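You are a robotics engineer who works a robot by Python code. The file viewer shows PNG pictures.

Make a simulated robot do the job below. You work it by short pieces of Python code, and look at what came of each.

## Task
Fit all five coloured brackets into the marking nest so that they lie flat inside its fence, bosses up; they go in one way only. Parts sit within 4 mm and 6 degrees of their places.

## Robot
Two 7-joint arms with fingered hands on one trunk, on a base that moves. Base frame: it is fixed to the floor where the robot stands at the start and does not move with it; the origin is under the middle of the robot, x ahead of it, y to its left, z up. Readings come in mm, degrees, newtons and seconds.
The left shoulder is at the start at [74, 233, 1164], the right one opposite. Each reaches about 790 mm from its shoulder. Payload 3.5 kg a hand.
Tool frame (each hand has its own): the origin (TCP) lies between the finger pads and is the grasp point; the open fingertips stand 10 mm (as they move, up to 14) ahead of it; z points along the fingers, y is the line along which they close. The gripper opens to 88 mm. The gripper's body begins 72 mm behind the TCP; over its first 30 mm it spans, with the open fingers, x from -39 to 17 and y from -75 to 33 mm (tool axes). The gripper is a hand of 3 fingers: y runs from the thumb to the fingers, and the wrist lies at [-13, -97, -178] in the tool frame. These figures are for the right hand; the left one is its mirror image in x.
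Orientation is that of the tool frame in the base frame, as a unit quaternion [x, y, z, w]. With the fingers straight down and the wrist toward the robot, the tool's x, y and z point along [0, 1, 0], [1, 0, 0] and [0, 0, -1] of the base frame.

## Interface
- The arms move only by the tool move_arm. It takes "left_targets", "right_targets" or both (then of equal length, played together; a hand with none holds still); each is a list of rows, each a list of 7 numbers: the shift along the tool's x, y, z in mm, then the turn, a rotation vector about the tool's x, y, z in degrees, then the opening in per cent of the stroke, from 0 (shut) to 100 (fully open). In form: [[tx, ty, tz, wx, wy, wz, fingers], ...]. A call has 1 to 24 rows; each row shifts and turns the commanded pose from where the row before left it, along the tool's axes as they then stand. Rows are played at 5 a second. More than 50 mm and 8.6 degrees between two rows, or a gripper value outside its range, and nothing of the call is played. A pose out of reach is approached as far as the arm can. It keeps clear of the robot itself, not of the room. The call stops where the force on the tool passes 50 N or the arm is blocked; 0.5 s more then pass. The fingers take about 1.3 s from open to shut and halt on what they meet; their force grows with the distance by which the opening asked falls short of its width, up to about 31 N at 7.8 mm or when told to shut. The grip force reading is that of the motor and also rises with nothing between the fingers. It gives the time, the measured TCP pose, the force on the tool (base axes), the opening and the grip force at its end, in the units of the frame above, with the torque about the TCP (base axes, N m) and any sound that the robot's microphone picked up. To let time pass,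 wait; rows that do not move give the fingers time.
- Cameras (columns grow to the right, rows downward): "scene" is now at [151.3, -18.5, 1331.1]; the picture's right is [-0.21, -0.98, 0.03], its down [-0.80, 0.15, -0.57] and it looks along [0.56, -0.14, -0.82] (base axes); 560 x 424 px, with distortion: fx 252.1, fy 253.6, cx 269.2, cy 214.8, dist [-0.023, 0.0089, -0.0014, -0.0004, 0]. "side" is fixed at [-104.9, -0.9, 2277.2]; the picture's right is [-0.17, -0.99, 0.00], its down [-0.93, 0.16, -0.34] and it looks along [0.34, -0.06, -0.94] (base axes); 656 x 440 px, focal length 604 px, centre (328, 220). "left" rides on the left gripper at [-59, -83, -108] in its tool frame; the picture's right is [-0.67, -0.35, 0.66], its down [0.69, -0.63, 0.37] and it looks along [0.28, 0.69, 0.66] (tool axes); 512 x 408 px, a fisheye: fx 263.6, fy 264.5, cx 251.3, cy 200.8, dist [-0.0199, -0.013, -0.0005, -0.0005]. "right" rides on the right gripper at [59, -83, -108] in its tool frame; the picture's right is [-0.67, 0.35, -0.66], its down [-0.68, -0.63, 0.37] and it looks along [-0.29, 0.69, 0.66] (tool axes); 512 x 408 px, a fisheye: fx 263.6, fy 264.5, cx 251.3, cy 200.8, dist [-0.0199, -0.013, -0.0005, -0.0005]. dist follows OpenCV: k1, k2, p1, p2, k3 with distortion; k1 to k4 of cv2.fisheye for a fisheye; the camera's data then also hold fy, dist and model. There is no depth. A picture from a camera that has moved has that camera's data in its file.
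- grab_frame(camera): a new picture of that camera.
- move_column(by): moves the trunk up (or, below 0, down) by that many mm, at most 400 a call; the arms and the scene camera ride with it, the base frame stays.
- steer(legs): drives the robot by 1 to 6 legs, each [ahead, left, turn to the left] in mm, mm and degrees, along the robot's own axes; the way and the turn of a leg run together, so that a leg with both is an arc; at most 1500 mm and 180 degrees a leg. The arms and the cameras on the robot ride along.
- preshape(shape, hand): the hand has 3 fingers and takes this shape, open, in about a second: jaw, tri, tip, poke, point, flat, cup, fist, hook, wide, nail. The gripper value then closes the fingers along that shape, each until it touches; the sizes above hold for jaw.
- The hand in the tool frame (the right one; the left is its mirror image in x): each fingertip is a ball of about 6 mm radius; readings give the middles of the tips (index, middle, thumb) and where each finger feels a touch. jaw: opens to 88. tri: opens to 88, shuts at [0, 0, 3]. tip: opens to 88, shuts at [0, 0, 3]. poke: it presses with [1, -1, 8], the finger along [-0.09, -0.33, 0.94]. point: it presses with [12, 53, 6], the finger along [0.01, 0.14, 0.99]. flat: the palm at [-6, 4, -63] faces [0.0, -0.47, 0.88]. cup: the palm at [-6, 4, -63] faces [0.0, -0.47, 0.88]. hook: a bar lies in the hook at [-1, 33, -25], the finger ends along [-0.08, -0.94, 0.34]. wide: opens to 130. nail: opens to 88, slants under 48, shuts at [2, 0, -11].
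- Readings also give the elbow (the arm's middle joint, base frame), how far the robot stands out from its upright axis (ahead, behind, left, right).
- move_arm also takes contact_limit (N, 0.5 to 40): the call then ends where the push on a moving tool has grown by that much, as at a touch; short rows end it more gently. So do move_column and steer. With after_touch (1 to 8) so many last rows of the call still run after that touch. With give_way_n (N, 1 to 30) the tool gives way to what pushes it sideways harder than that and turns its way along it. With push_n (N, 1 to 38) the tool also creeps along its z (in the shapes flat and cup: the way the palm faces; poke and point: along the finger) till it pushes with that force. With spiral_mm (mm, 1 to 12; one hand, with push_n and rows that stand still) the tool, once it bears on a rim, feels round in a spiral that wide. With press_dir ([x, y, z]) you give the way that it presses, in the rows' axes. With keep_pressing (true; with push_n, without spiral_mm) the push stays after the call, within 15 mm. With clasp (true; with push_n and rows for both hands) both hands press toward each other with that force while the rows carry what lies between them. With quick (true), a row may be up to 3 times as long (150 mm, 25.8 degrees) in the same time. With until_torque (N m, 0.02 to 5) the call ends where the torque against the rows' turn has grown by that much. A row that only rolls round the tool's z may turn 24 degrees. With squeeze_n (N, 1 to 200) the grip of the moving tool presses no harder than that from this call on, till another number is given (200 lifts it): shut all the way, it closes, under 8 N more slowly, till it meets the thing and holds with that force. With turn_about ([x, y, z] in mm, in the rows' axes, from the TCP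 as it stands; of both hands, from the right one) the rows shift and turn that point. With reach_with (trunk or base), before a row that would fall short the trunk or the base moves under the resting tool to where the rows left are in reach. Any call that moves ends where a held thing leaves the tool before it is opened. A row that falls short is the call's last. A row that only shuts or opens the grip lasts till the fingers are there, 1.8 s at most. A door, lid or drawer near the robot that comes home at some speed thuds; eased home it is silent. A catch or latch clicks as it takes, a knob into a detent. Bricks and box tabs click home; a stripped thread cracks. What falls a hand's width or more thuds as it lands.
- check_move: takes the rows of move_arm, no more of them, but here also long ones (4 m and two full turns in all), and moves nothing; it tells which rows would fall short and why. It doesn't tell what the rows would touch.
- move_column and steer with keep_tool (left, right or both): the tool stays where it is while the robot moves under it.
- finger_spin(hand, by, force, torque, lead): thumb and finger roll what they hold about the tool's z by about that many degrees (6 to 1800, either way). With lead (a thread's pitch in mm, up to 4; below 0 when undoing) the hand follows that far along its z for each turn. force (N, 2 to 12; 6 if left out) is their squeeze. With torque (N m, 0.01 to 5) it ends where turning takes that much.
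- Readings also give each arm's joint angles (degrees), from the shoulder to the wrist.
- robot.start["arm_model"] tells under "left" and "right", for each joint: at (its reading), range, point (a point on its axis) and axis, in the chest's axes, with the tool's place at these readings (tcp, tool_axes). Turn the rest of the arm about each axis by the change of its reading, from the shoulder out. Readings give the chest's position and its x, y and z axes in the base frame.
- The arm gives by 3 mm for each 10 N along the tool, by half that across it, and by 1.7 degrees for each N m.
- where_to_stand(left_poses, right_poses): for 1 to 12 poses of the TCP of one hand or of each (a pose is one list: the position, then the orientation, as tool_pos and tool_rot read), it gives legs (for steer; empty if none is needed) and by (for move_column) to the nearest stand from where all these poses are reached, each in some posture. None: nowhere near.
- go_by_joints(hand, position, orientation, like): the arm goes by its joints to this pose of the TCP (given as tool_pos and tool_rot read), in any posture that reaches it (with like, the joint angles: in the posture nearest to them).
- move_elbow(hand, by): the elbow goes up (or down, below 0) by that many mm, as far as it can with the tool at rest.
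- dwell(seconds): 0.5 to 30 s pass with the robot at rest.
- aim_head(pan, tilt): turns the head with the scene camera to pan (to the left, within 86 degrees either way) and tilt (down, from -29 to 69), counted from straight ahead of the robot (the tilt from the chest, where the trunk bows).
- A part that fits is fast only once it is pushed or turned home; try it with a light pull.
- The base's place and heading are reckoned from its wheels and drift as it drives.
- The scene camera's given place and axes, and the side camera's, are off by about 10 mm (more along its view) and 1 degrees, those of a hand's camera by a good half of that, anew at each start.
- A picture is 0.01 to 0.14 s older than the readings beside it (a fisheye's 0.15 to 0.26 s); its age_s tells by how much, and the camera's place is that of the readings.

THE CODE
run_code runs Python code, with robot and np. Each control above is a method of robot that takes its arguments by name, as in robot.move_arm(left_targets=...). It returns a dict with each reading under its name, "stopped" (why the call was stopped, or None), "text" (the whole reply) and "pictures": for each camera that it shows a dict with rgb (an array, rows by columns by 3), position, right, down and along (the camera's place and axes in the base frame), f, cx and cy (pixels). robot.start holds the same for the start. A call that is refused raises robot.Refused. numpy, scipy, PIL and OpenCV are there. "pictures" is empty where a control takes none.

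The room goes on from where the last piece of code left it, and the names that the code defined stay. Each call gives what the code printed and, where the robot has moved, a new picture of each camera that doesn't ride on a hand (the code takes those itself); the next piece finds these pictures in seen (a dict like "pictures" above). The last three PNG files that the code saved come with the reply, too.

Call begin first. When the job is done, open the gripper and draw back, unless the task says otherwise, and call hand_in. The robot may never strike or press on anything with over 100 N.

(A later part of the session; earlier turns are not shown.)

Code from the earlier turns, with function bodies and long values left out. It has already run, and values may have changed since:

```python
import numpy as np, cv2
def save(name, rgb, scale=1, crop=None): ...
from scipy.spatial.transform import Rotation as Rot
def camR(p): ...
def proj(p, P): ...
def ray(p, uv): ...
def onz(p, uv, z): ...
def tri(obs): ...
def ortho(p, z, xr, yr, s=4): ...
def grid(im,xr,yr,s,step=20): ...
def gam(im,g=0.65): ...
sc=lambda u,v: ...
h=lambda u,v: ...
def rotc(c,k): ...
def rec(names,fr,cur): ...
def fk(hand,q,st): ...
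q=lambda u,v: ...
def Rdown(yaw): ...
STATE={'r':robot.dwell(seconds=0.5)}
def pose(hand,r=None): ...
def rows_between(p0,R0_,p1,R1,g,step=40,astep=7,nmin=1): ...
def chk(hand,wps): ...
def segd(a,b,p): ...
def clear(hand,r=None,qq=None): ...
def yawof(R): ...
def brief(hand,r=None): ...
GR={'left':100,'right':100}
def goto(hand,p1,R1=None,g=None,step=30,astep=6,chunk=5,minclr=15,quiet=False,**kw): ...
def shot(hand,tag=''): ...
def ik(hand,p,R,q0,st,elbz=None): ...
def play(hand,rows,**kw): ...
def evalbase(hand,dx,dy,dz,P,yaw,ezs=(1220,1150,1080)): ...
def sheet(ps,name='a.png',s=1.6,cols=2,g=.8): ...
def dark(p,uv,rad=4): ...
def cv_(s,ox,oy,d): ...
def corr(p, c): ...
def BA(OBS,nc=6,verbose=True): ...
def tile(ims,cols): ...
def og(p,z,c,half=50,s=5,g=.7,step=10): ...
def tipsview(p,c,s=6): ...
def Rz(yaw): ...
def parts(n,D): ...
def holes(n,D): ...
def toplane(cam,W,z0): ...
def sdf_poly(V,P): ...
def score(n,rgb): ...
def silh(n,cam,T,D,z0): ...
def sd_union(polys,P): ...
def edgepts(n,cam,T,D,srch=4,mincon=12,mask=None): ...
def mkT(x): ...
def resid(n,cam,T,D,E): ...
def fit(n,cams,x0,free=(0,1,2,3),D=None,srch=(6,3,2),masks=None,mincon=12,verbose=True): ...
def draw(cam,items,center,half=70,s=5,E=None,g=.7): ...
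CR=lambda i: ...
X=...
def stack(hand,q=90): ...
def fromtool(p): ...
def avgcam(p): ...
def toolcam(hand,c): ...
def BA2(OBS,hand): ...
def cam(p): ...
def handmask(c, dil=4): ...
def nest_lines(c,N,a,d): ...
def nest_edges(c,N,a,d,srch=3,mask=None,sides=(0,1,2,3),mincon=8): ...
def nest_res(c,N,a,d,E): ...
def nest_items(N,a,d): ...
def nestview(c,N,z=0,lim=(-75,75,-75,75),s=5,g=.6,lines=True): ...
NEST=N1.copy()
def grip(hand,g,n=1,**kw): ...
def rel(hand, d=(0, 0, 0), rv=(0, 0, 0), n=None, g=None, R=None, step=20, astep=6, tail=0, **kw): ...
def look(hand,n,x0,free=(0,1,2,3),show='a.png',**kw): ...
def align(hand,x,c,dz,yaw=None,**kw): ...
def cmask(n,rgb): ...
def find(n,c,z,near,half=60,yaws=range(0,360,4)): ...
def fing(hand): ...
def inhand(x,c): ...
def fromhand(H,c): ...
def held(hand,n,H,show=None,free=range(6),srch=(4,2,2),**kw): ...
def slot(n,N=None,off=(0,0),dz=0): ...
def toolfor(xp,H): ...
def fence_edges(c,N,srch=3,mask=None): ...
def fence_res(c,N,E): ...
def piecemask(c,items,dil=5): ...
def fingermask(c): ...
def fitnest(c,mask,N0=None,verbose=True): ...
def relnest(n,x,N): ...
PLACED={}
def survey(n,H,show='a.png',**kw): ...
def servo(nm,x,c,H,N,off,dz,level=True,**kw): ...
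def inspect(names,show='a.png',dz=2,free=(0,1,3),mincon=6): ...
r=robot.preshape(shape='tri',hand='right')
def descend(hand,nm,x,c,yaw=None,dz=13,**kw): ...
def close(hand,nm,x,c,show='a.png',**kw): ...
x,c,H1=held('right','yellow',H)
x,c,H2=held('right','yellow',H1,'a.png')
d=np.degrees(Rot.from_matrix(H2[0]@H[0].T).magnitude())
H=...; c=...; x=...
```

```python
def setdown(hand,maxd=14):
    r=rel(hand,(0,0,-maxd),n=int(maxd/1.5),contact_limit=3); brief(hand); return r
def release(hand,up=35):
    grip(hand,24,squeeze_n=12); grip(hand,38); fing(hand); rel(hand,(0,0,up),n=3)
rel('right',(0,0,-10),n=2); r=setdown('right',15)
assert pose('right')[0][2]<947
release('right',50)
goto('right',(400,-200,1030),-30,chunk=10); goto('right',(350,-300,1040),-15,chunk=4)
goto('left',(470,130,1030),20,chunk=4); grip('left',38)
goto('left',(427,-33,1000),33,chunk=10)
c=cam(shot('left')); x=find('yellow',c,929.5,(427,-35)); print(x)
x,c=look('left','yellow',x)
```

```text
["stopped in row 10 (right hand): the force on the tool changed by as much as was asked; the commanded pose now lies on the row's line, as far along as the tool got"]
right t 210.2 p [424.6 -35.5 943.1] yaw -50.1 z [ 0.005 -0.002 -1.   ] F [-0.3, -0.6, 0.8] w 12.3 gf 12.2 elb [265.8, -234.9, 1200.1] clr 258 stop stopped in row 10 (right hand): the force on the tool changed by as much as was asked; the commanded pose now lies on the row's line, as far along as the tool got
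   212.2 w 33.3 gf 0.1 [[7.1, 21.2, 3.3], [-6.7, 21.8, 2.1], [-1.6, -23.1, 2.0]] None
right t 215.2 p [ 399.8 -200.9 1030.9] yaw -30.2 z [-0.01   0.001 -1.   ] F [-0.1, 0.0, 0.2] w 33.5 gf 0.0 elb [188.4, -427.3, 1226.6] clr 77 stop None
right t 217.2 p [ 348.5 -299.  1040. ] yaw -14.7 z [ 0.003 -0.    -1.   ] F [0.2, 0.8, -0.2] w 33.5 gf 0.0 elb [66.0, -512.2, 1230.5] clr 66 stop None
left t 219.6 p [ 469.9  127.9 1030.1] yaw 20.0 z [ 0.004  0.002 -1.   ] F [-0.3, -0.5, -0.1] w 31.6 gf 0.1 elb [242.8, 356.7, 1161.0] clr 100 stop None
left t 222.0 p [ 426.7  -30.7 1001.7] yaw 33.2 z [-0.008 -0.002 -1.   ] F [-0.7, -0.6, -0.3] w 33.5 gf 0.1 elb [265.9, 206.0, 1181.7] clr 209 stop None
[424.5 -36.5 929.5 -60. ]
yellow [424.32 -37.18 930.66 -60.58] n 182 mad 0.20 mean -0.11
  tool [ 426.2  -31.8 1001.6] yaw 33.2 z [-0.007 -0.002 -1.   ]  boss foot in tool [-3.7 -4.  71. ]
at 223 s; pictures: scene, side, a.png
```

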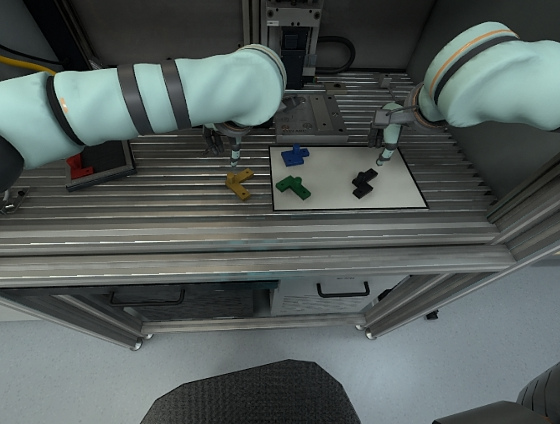

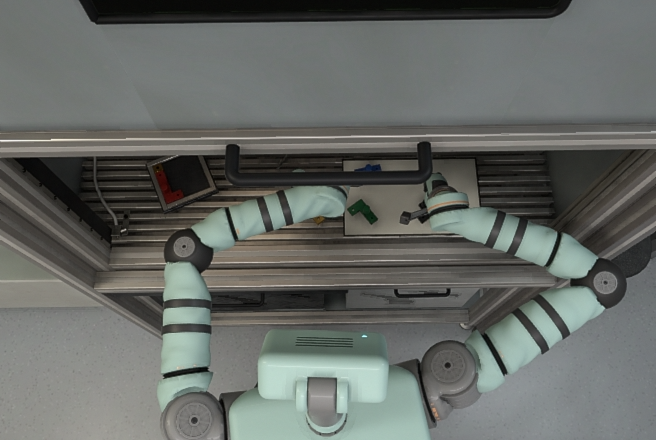

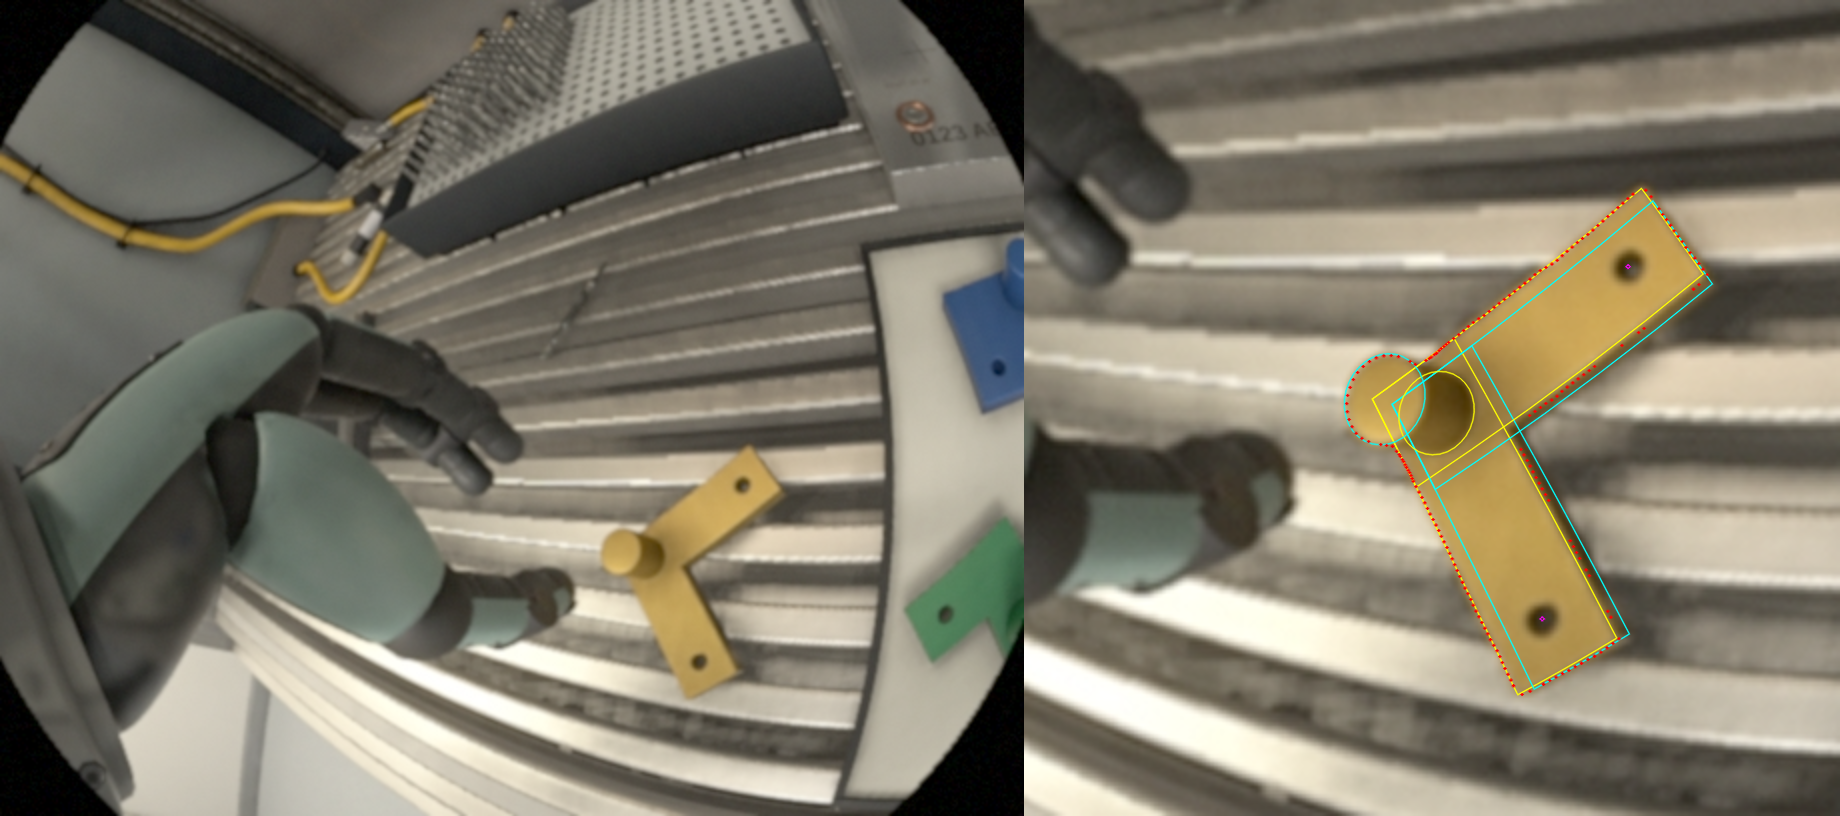

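```python
x,c=descend('left','yellow',x,c,yaw=38)
x,c,H=close('left','yellow',x,c)
if np.hypot(*H[1][:2])<2.5:
    rel('left',(0,0,10),n=2); x,c,H=held('left','yellow',H,'a.png'); fing('left')
```

```text
move [ -1.8  -5.4 -37.9] [ 0.14 -0.42  4.84]
yellow [424.69 -35.94 929.38 -60.41] n 150 mad 0.21 mean -0.02
  tool [425.5 -35.5 963.4] yaw 37.7 z [-0.002 -0.001 -1.   ]  boss foot in tool [ 0.1 -0.8 34. ]
  move [ -0.8  -0.4 -21. ] [ 0.04 -0.14  0.33]
left t 226.3 p [425.8 -36.2 943.2] yaw 38.2 z [ 0.004  0.    -1.   ] F [0.6, 0.1, -0.3] w 33.5 gf 0.0 elb [262.0, 193.6, 1149.7] clr 223 stop None
yellow [425.98 -35.9  930.21 -60.74] n 177 mad 0.25 mean 0.06
  tool [424.9 -35.9 943.1] yaw 38.2 z [ 0.004 -0.001 -1.   ]  boss foot in tool [-0.6  0.8 12.9]
yellow [425.7  -36.37 930.8  -60.65] n 183 mad 0.30 mean 0.05
  tool [425.8 -36.1 943.4] yaw 38.2 z [ 0.005 -0.    -1.   ]  boss foot in tool [-0.1 -0.3 12.6]
   230.3 w 14.1 gf 4.7 [[-6.6, 11.4, 2.8], [7.9, 12.9, 1.9], [-0.1, -11.1, 1.7]] [[-5.2, 8.7, 3.5], [4.7, 7.7, 2.5], [0.2, -6.4, 1.5]]
   231.0 w 13.1 gf 10.0 [[-6.6, 11.4, 2.8], [6.7, 12.3, 1.8], [0.4, -9.9, 2.1]] [[-5.3, 8.8, 2.3], [5.1, 7.8, 2.8], [-0.1, -4.1, 2.0]]
yellow t 231.5 x [427.8, -34.4, 930.6, -61.2, 0.4, 1.3] in tool [ 0.17  2.6  12.63] dyaw -99.40 up [-1.3  1. ] n 181
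   231.5 w 13.1 gf 10.1 [[-6.6, 11.4, 2.8], [6.7, 12.3, 1.8], [0.4, -9.9, 2.1]] [[-5.2, 8.8, 2.2], [5.5, 10.0, 3.8], [-0.2, -6.8, 2.2]]
at 231 s; pictures: scene, side, a.png
```

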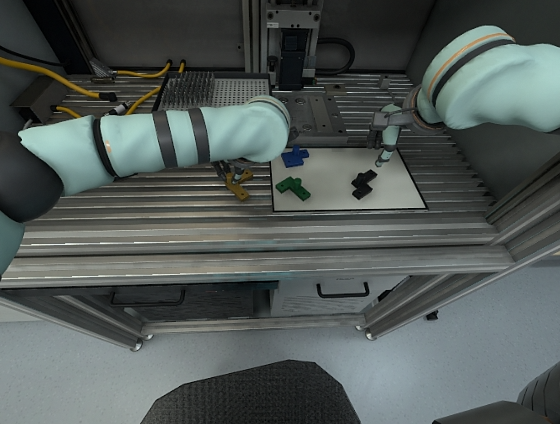

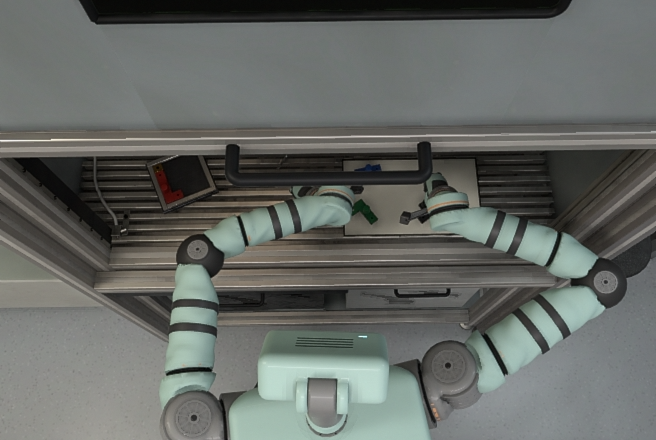

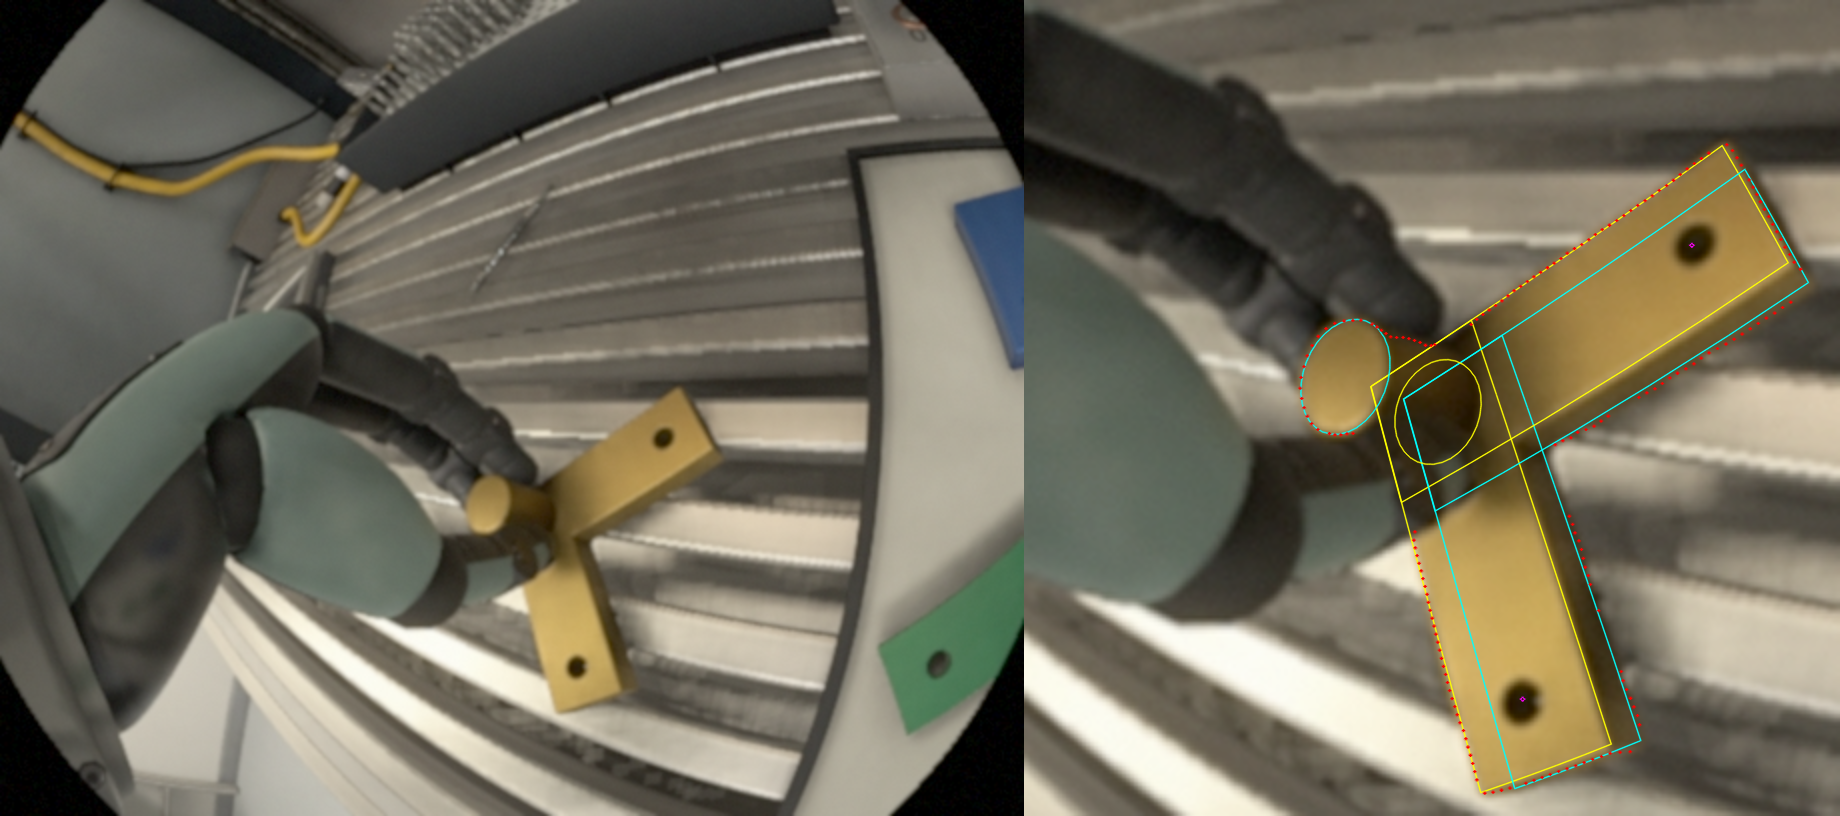

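```python
rel('left',(0,0,12),n=2); x,c,H1=held('left','yellow',H); fing('left')
assert abs(H1[1][0])<2.5 and np.abs(x[4:]).max()<9
H=H1
rel('left',(0,0,35),n=3)
Pt,Rt=toolfor(slot('yellow',off=(3,-3),dz=22),H); print(Pt,yawof(Rt))
goto('left',(520,160,992),28,step=25,astep=5,chunk=12); fing('left')
goto('left',(Pt[0],Pt[1],992),Rt,step=25,astep=5,chunk=3); fing('left')
goto('left',Pt,Rt,step=10); 
x,c,H,N=survey('yellow',H)
```

```text
yellow t 232.8 x [427.5, -35.3, 941.7, -60.8, 0.9, 3.3] in tool [ 0.08  2.18 12.05] dyaw -99.02 up [-2.9  2.2] n 195
   232.8 w 12.4 gf 12.2 [[-8.1, 10.9, 3.8], [7.6, 11.2, 1.5], [0.0, -8.7, 2.0]] [[-6.3, 9.1, 3.2], [4.3, 8.0, 3.0], [-0.8, -4.8, 2.7]]
[578.1018238  277.8483198  974.84061638] 23.358947335634657
left t 236.2 p [519.9 159.8 991.5] yaw 28.2 z [-0.001 -0.002 -1.   ] F [-0.3, 0.6, -1.2] w 11.4 gf 11.4 elb [241.1, 349.4, 1150.5] clr 99 stop None
   236.2 w 11.4 gf 11.4 [[-7.1, 10.9, 3.4], [7.6, 11.2, 1.5], [0.4, -10.3, 1.4]] [[-5.5, 8.4, 3.1], [5.1, 7.8, 3.1], [-0.1, -6.4, 1.6]]
left t 238.8 p [576.4 280.7 992.2] yaw 23.2 z [ 0.057 -0.03  -0.998] F [-0.8, -0.5, -0.9] w 10.4 gf 11.8 elb [218.4, 394.2, 1139.3] clr 41 stop None
   238.8 w 10.4 gf 11.8 [[-7.1, 10.9, 3.4], [7.0, 11.1, 2.3], [0.3, -10.2, 2.1]] [[-5.4, 7.5, 2.4], [4.6, 7.8, 4.1], [-0.8, -6.9, 1.0]]
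left t 239.7 p [579.8 276.3 975. ] yaw 23.3 z [ 0.059 -0.03  -0.998] F [-0.2, 0.3, -1.3] w 10.5 gf 12.2 elb [223.9, 392.5, 1129.2] clr 43 stop None
yellow t 240.2 x [581.2, 276.5, 963.2, -77.2, 1.3, -1.1] in tool [-0.02  1.08 11.99] dyaw -100.48 up [-3.7  0.9] n 197
  nest d [ 0.21 -0.3   0.92 -0.06] [(22, -0.06), (69, 0.16), (37, 0.16), (0, None), (65, -0.14), (8, -0.28)]
  rel to slot [ 4.6  -3.19 21.35 -1.46] tilt [ 1.3 -1.1] F [-0.02, 0.25, -0.76] w 10.5 12.2
at 240 s; pictures: scene, side, a.png
```

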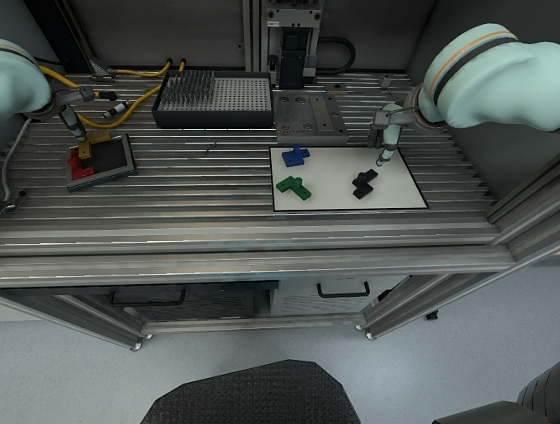

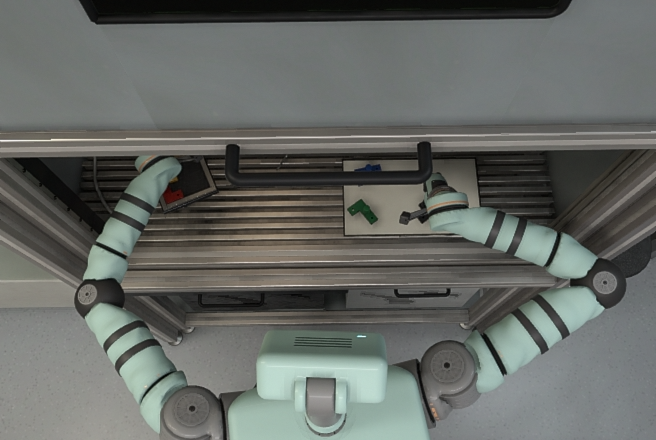

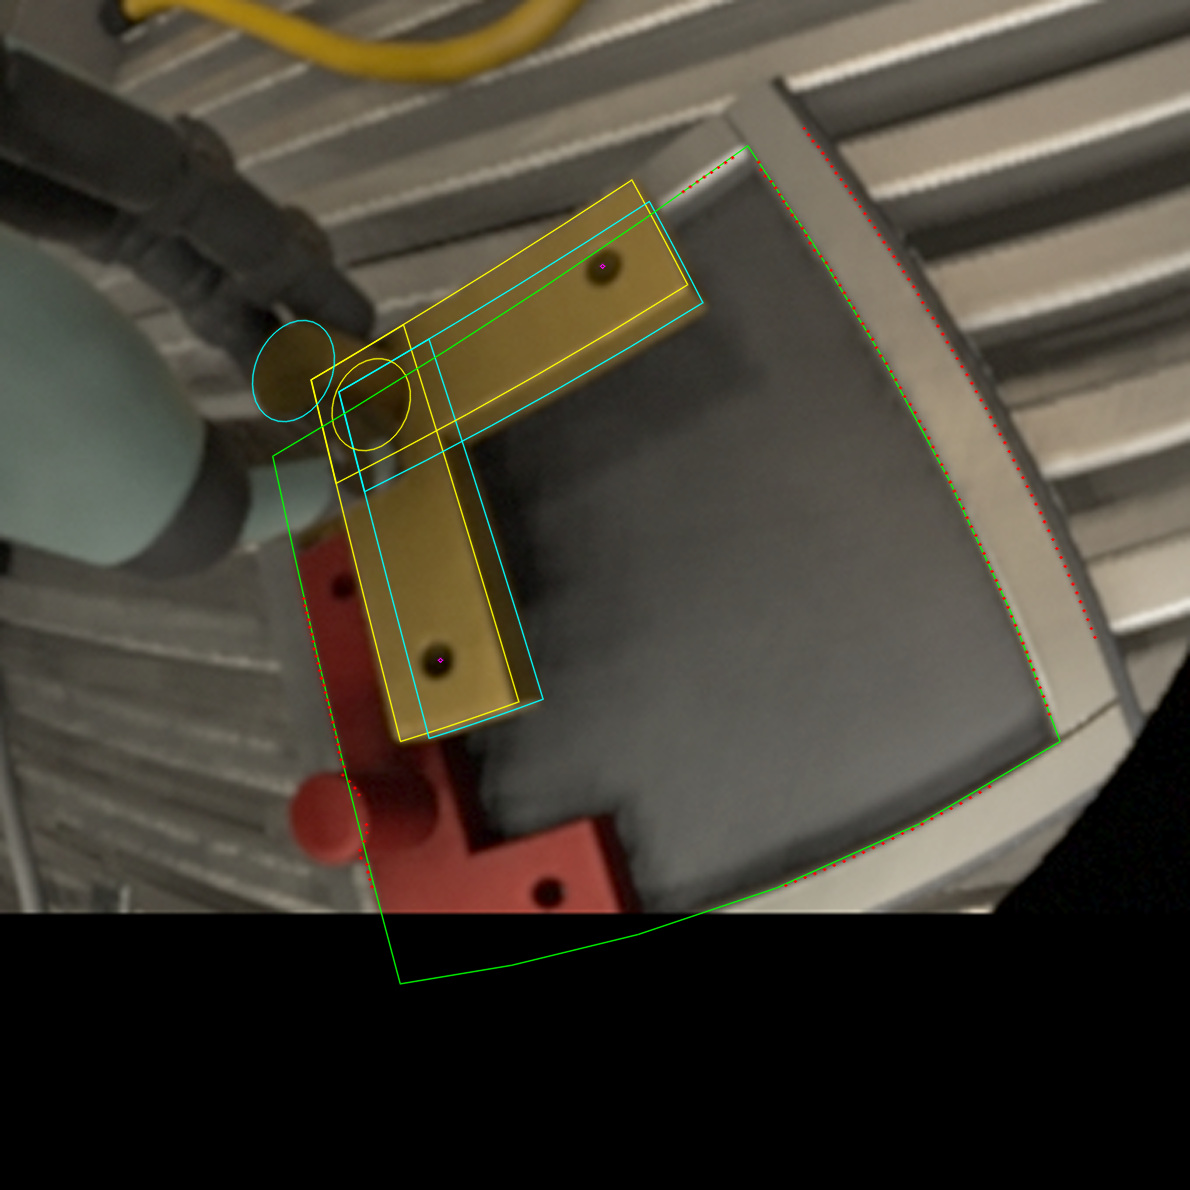

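```python
servo('yellow',x,c,H,N,(2.5,-2.5),12,n=2)
x,c,H,N=survey('yellow',H,show=None,mincon=8)
r=servo('yellow',x,c,H,N,(2,-2),4.5,n=5,contact_limit=3); brief('left')
x,c,H,N=survey('yellow',H,mincon=8)
```

```text
move [ 0.37  2.45 -9.33] [-1.34  1.05  1.46]
yellow t 241.4 x [580.8, 279.3, 954.0, -75.6, 0.3, 0.3] in tool [-0.16  1.12 11.84] dyaw -100.44 up [-4.   0.8] n 207
  nest d [ 0.32 -0.02  1.21 -0.05] [(15, -0.09), (67, 0.16), (35, 0.18), (0, None), (63, -0.14), (10, -0.2)]
  rel to slot [ 2.02 -3.05 11.88  0.19] tilt [0.3 0.3] F [-0.03, -0.06, -0.75] w 10.5 11.7
  move [ 0.95  0.33 -7.39] [-0.27 -0.3  -0.19]
left t 242.8 p [581.5 280.1 958.8] yaw 24.4 z [ 0.045 -0.053 -0.998] F [0.5, -0.2, -1.1] w 10.5 gf 12.2 elb [221.3, 390.7, 1122.5] clr 42 stop None
yellow t 243.3 x [582.8, 279.2, 947.5, -75.9, 0.8, -0.2] in tool [-0.1   1.07 11.62] dyaw -100.33 up [-4.4  0.5] n 194
  nest d [-0.15  0.08  1.18  0.01] [(3, -0.45), (65, 0.15), (33, 0.13), (0, None), (61, -0.14), (9, -0.08)]
  rel to slot [ 2.84 -0.66  5.46 -0.22] tilt [ 0.8 -0.2] F [0.26, 0.1, -0.72] w 10.5 12.0
at 243 s; pictures: scene, side, a.png
```

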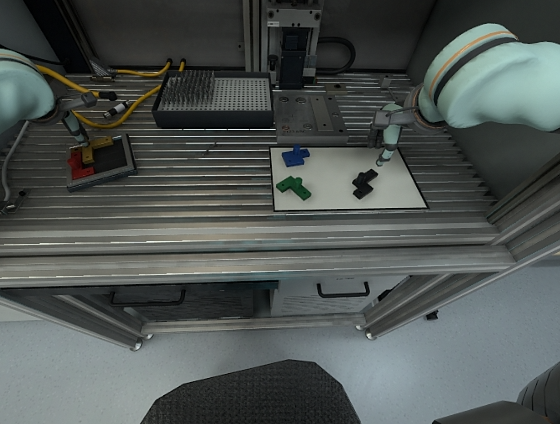

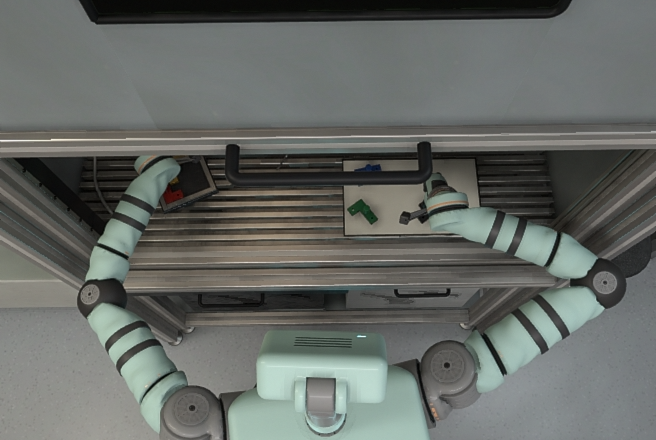

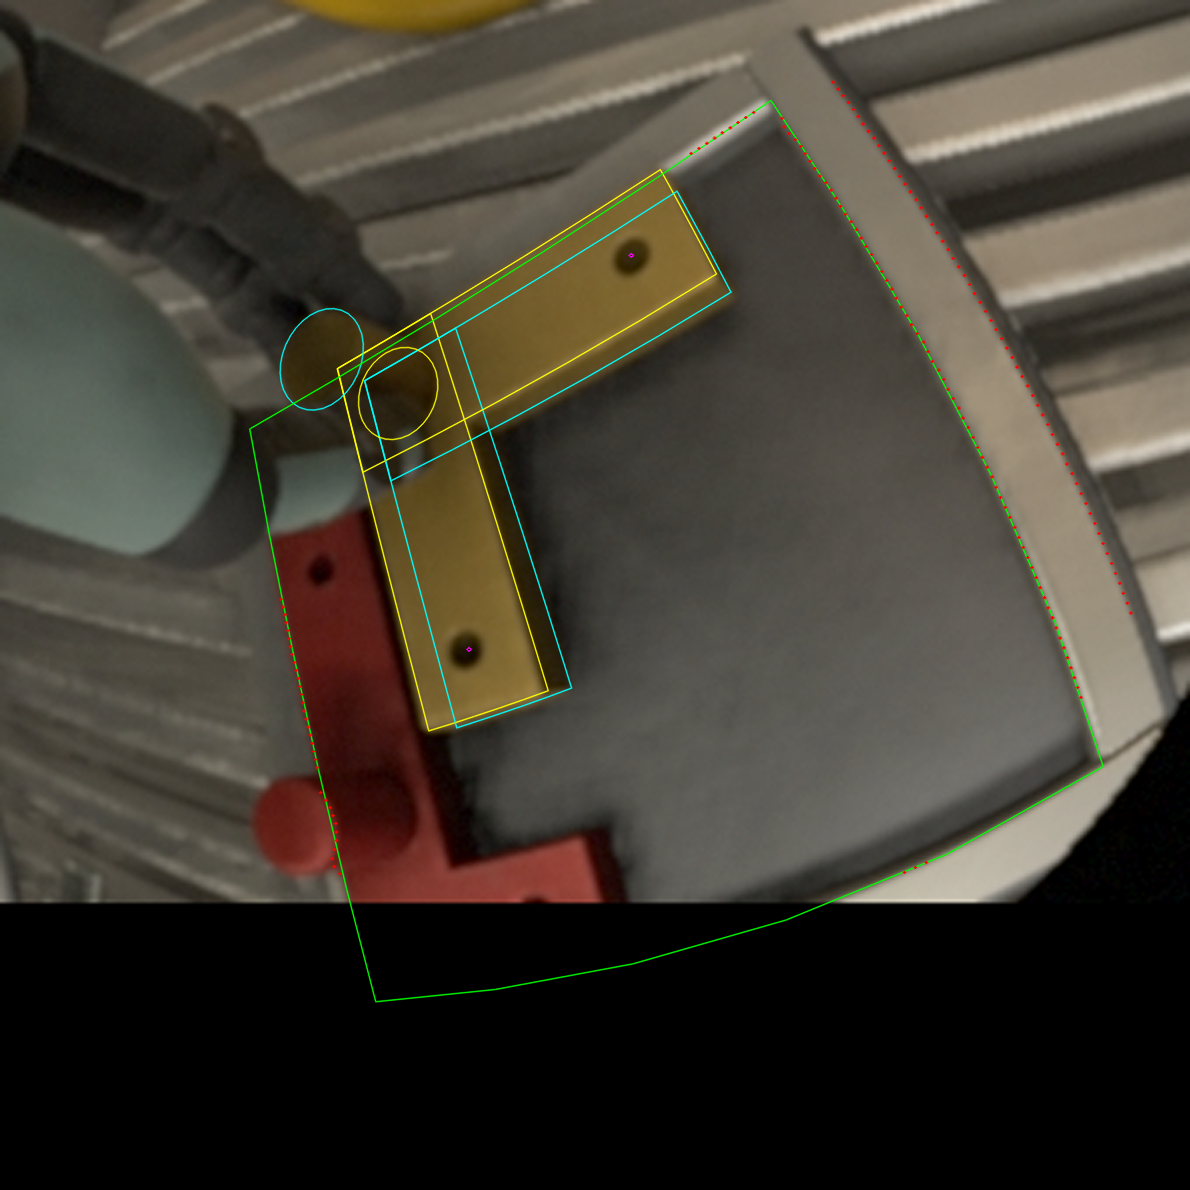

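```python
nR=mkT(N)[0]
rel('left',(0,0,-2),n=2,contact_limit=3)
rel('left',nR@[-3.3,1.2,0],n=4,contact_limit=2.5); brief('left')
x,c,H,N=survey('yellow',H,mincon=8,show=None)
r=setdown('left',7.5)
x,c,H,N=survey('yellow',H,mincon=8)
```

```text
left t 245.1 p [580.3 282.4 953.9] yaw 24.4 z [ 0.045 -0.053 -0.998] F [0.0, 0.4, -0.8] w 10.5 gf 12.3 elb [215.5, 390.8, 1115.7] clr 41 stop None
yellow t 245.6 x [582.0, 282.4, 943.0, -76.0, 0.0, 0.2] in tool [-0.13  1.12 11.79] dyaw -100.40 up [-3.9  1.2] n 188
  nest d [-0.05  0.3   0.66 -0.01] [(1, -0.48), (63, 0.13), (31, 0.1), (0, None), (59, -0.16), (12, -0.01)]
  rel to slot [-0.31 -0.82  1.39 -0.26] tilt [0.  0.2] F [-0.03, -0.06, -0.45] w 10.5 12.1
    ["stopped in row 4 (left hand): the force on the tool changed by as much as was asked; the commanded pose now lies on the row's line, as far along as the tool got"]
left t 246.9 p [581.1 281.5 954.9] yaw 24.4 z [ 0.045 -0.053 -0.998] F [-0.4, 0.2, -0.5] w 10.1 gf 11.4 elb [221.4, 394.2, 1118.0] clr 41 stop stopped in row 4 (left hand): the force on the tool changed by as much as was asked; the commanded pose now lies on the row's line, as far along as the tool got
yellow t 247.4 x [583.3, 282.7, 942.6, -74.9, 0.3, -0.1] in tool [-0.4   1.8  11.93] dyaw -99.33 up [-4.1  0.9] n 173
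  nest d [-0.03  1.07  1.06  0.01] [(0, None), (63, 0.17), (31, 0.11), (0, None), (59, -0.16), (11, 0.02)]
  rel to slot [0.49 0.34 0.63 0.77] tilt [ 0.3 -0.1] F [0.35, -0.37, 0.47] w 10.1 12.1
at 247 s; pictures: scene, side, a.png
```

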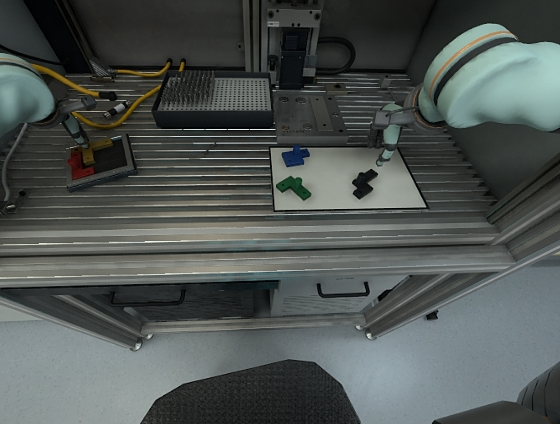

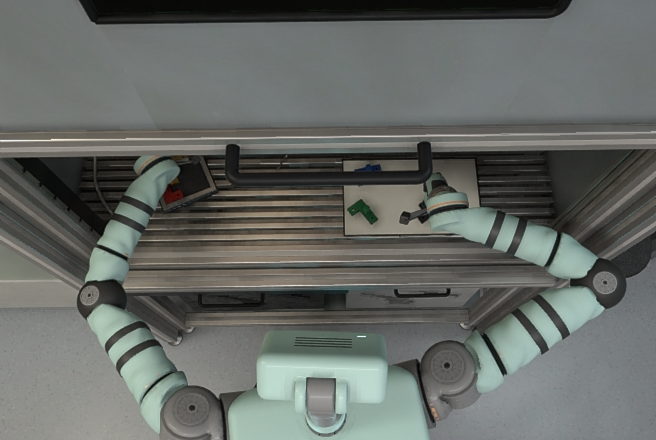

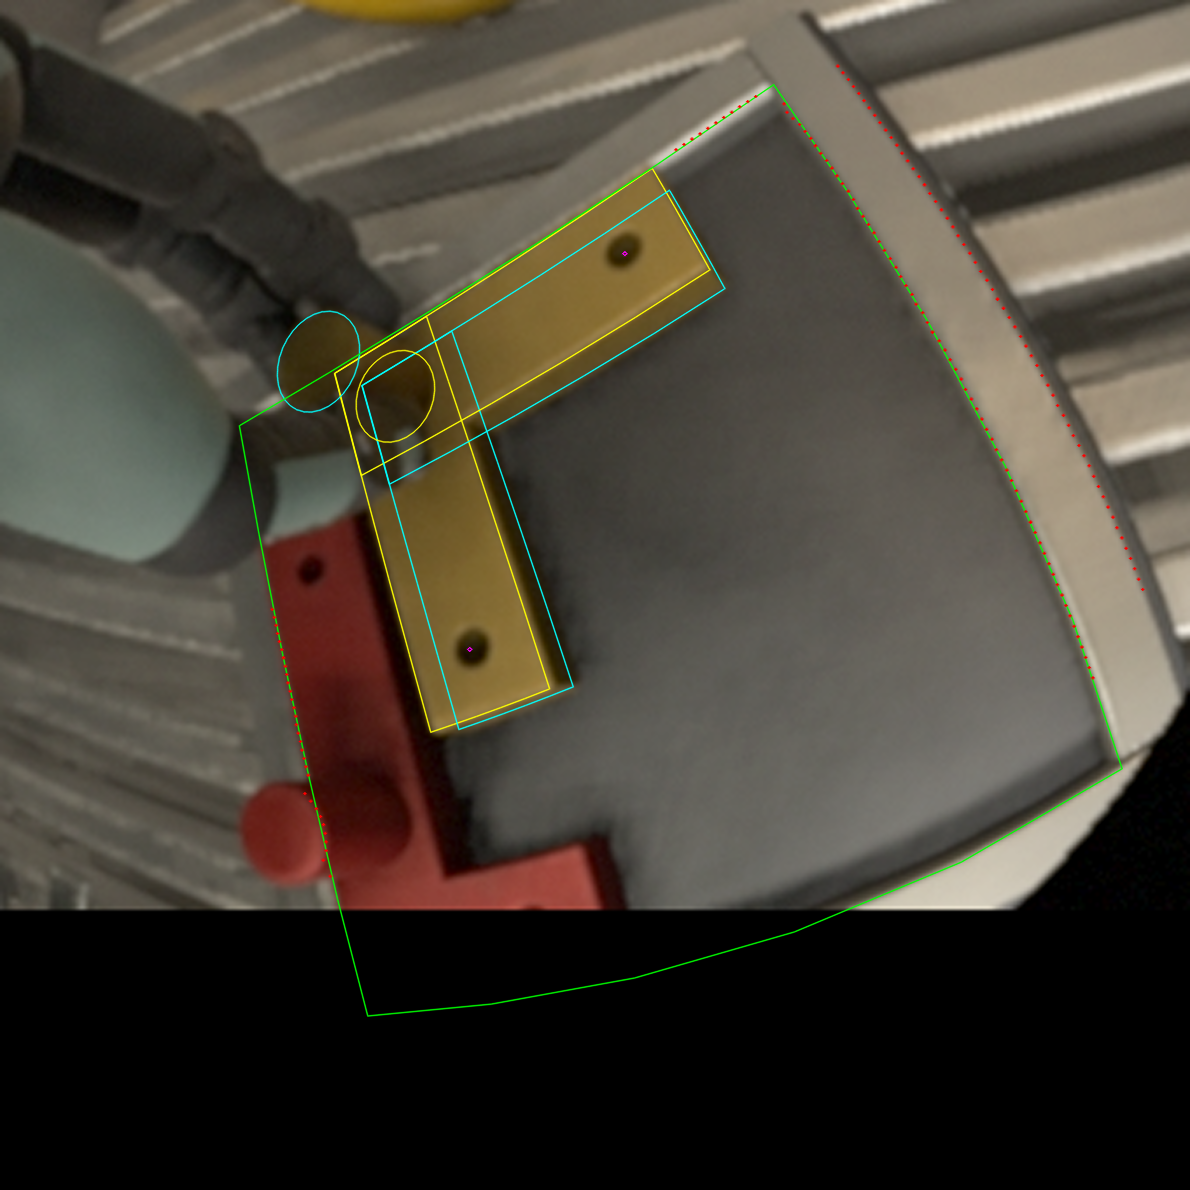

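```python
rel('left',nR@[-1.3,.8,0]+[0,0,.2],(0,0,-.8),n=3,tail=2); brief('left'); print(STATE['r'].get('left_mean force'))
x,c,H,N=survey('yellow',H,mincon=8,show=None)
release('left',30)
PLACED['yellow']=True
goto('left',(535,285,1010),25)
c,N,o=inspect(['red','yellow'],dz=1)
```

```text
left t 248.5 p [581.1 282.7 954.9] yaw 23.8 z [ 0.043 -0.062 -0.997] F [-0.3, 0.3, -0.5] w 10.1 gf 12.2 elb [217.9, 393.0, 1119.6] clr 40 stop None
[0.24, -0.31, 0.05]
yellow t 249.0 x [583.6, 282.8, 943.2, -76.5, 0.3, -0.1] in tool [-0.24  1.58 11.85] dyaw -100.31 up [-4.4  0.5] n 192
  nest d [ 0.3  -0.12  1.25 -0.07] [(0, None), (63, 0.12), (32, 0.08), (0, None), (58, -0.14), (12, 0.02)]
  rel to slot [-0.74  0.57  1.08 -0.69] tilt [ 0.3 -0.1] F [0.5, -0.37, -0.15] w 10.1 12.1
   251.1 w 32.8 gf 0.0 [[-7.9, 22.6, 2.9], [7.0, 21.6, 3.5], [0.2, -22.9, 2.5]] None
left t 252.9 p [ 537.1  285.  1011.4] yaw 25.2 z [ 0.008  0.002 -1.   ] F [0.4, -0.5, -0.5] w 32.9 gf 0.1 elb [206.3, 416.7, 1145.9] clr 45 stop None
  nest d [-0.75  0.81  2.08 -0.08] [(70, 0.14), (70, 0.16), (41, 0.03), (70, -0.11), (70, -0.1), (44, 0.05)]
red [-0.69  0.26  1.    0.33] 170 []
yellow [-0.27 -0.2   1.   -1.58] 212 []
at 253 s; pictures: scene, side, a.png
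```

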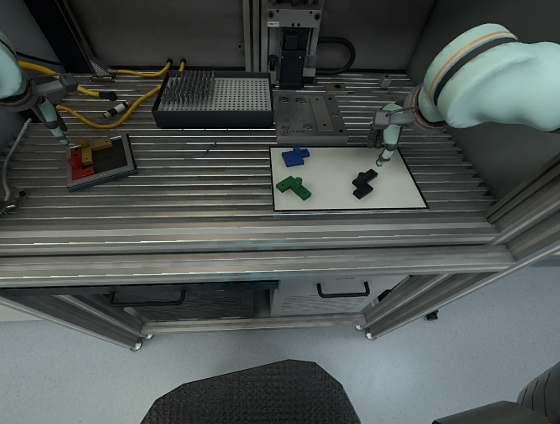

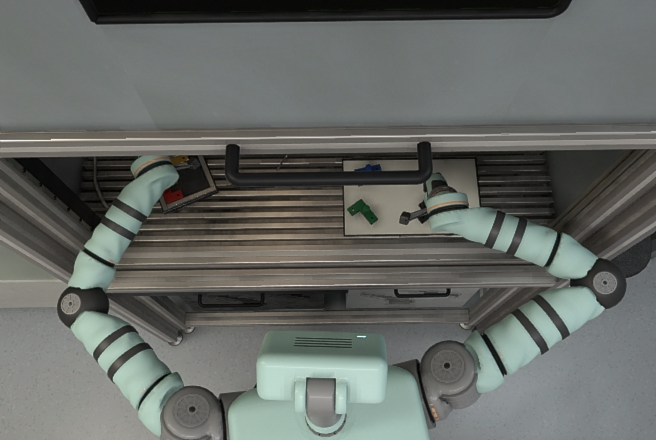

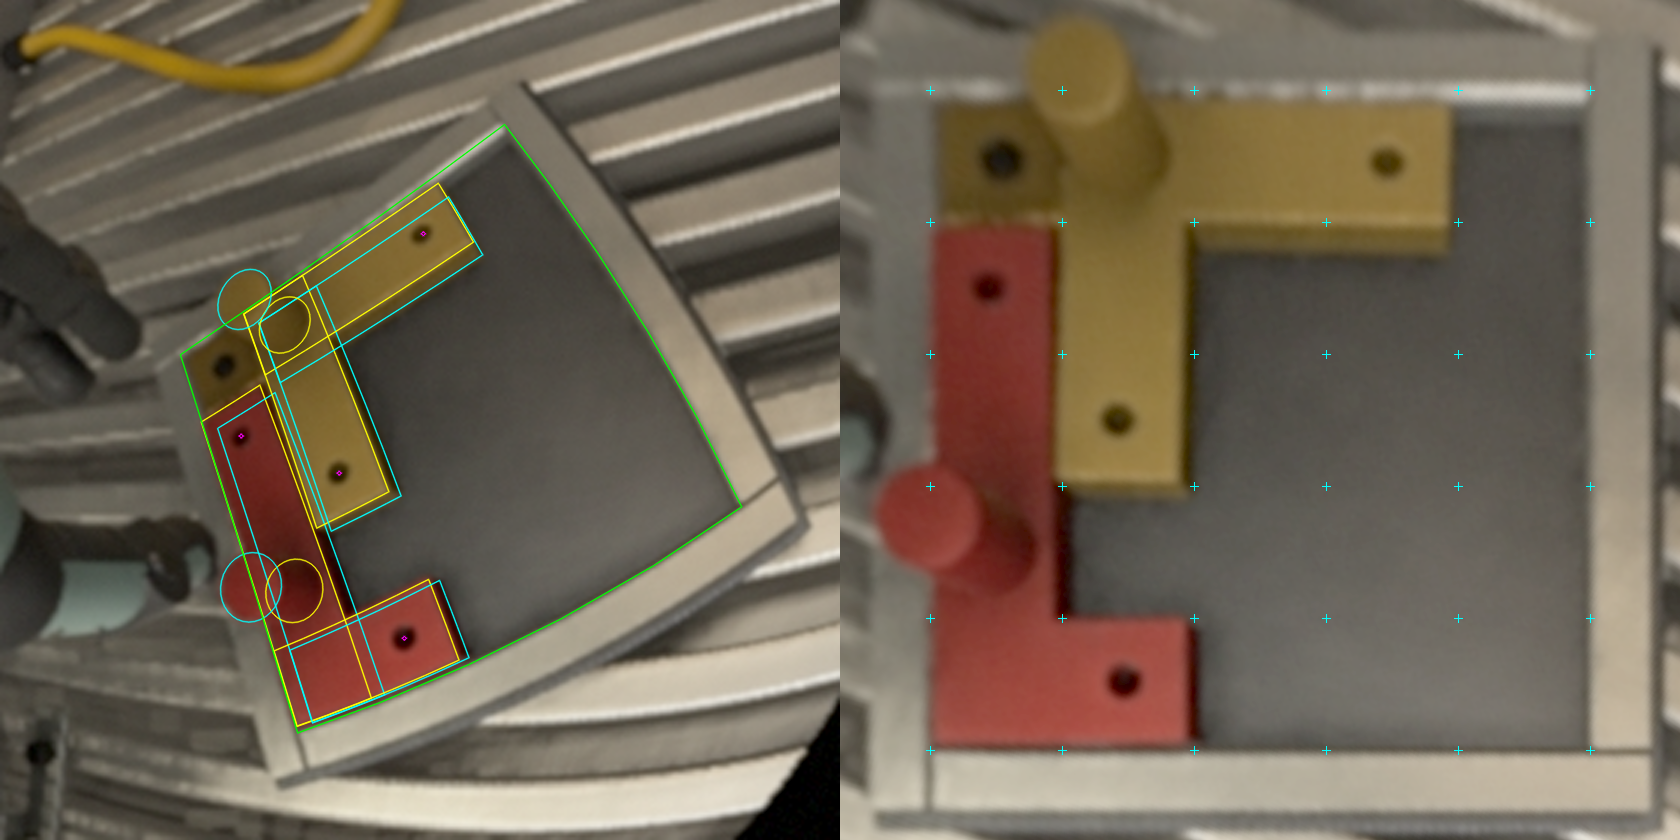

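```python
goto('left',(505,290,1040),15)
goto('right',(383,-171,1005),35,chunk=3); grip('right',38)
x,c=look('right','green',X['green'],srch=(8,4,2),show=None)
x,c=descend('right','green',x,c)
x,c,H=close('right','green',x,c)
if abs(H[1][0])<2.2:
    rel('right',(0,0,10),n=2); x,c,H=held('right','green',H,'a.png'); fing('right')
```

```text
left t 254.2 p [ 503.6  288.2 1038.2] yaw 15.1 z [ 0.002  0.009 -1.   ] F [0.2, 0.5, -0.6] w 32.9 gf 0.0 elb [180.1, 446.2, 1160.9] clr 46 stop None
right t 257.3 p [ 384.3 -170.3 1005.7] yaw 35.0 z [-0.003  0.006 -1.   ] F [-0.9, -0.2, 0.5] w 33.5 gf 0.1 elb [148.7, -474.3, 1179.7] clr 43 stop None
green [ 384.18 -170.94  933.56 -151.92] n 168 mad 0.19 mean -0.05
  tool [ 383.3 -170.1 1006.7] yaw 34.9 z [-0.002  0.006 -1.   ]  boss foot in tool [-1.6  0.2 73.1]
  move [  0.9  -0.8 -40.1] [-0.35 -0.14 -0.  ]
green [ 385.85 -171.21  931.98 -151.24] n 175 mad 0.37 mean 0.00
  tool [ 385.1 -172.   966.4] yaw 35.0 z [ 0.003 -0.005 -1.   ]  boss foot in tool [ 0.4  1.1 34.4]
  move [  0.8   0.8 -21.4] [ 0.31  0.19 -0.  ]
    ["stopped in row 2 (right hand): the force on the tool changed by as much as was asked; the commanded pose now lies on the row's line, as far along as the tool got"]
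right t 261.3 p [ 385.5 -172.7  945.2] yaw 35.0 z [ 0.003 -0.006 -1.   ] F [-0.1, 0.3, 1.7] w 34.5 gf 0.1 elb [146.7, -475.2, 1148.2] clr 43 stop stopped in row 2 (right hand): the force on the tool changed by as much as was asked; the commanded pose now lies on the row's line, as far along as the tool got
green [ 382.82 -171.32  935.52 -152.58] n 117 mad 0.33 mean 0.08
  tool [ 385.7 -171.5  946.7] yaw 34.9 z [ 0.003 -0.006 -1.   ]  boss foot in tool [ 1.9 -2.2 11.2]
green [ 383.06 -171.85  935.45 -153.1 ] n 121 mad 0.27 mean 0.05
  tool [ 382.3 -171.4  948.2] yaw 34.9 z [ 0.003 -0.005 -1.   ]  boss foot in tool [-0.7  0.4 12.8]
   265.4 w 14.5 gf 2.8 [[7.9, 13.7, 3.3], [-6.7, 12.0, 2.7], [-0.1, -12.3, 1.8]] [None, [-4.7, 9.8, 4.0], [0.2, -7.0, 1.4]]
   266.1 w 13.4 gf 8.4 [[6.9, 11.9, 2.2], [-7.7, 12.1, 3.8], [0.8, -10.6, 2.5]] [[5.3, 8.3, 3.0], [-4.8, 8.3, 2.7], [0.3, -6.0, 1.3]]
green t 266.6 x [382.6, -170.7, 937.5, -157.3, -2.6, -1.6] in tool [ 0.6   0.59 10.59] dyaw -192.14 up [2.7 0.1] n 114
   266.6 w 13.2 gf 9.5 [[6.9, 11.9, 2.2], [-6.6, 11.7, 3.7], [1.1, -10.0, 2.0]] [[3.6, 8.4, 1.5], [-4.6, 7.4, 3.0], [0.1, -5.9, 1.8]]
green t 268.0 x [381.7, -170.4, 948.9, -157.3, -3.2, 2.7] in tool [1.24 0.1  9.86] dyaw -192.21 up [0.8 4. ] n 118
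   268.0 w 12.3 gf 11.1 [[6.9, 11.9, 2.2], [-8.3, 12.4, 3.9], [0.3, -10.3, 2.4]] [[3.8, 7.6, 2.6], [-6.4, 9.1, 2.9], [0.7, -4.5, 1.4]]
at 268 s; pictures: scene, side, a.png
```

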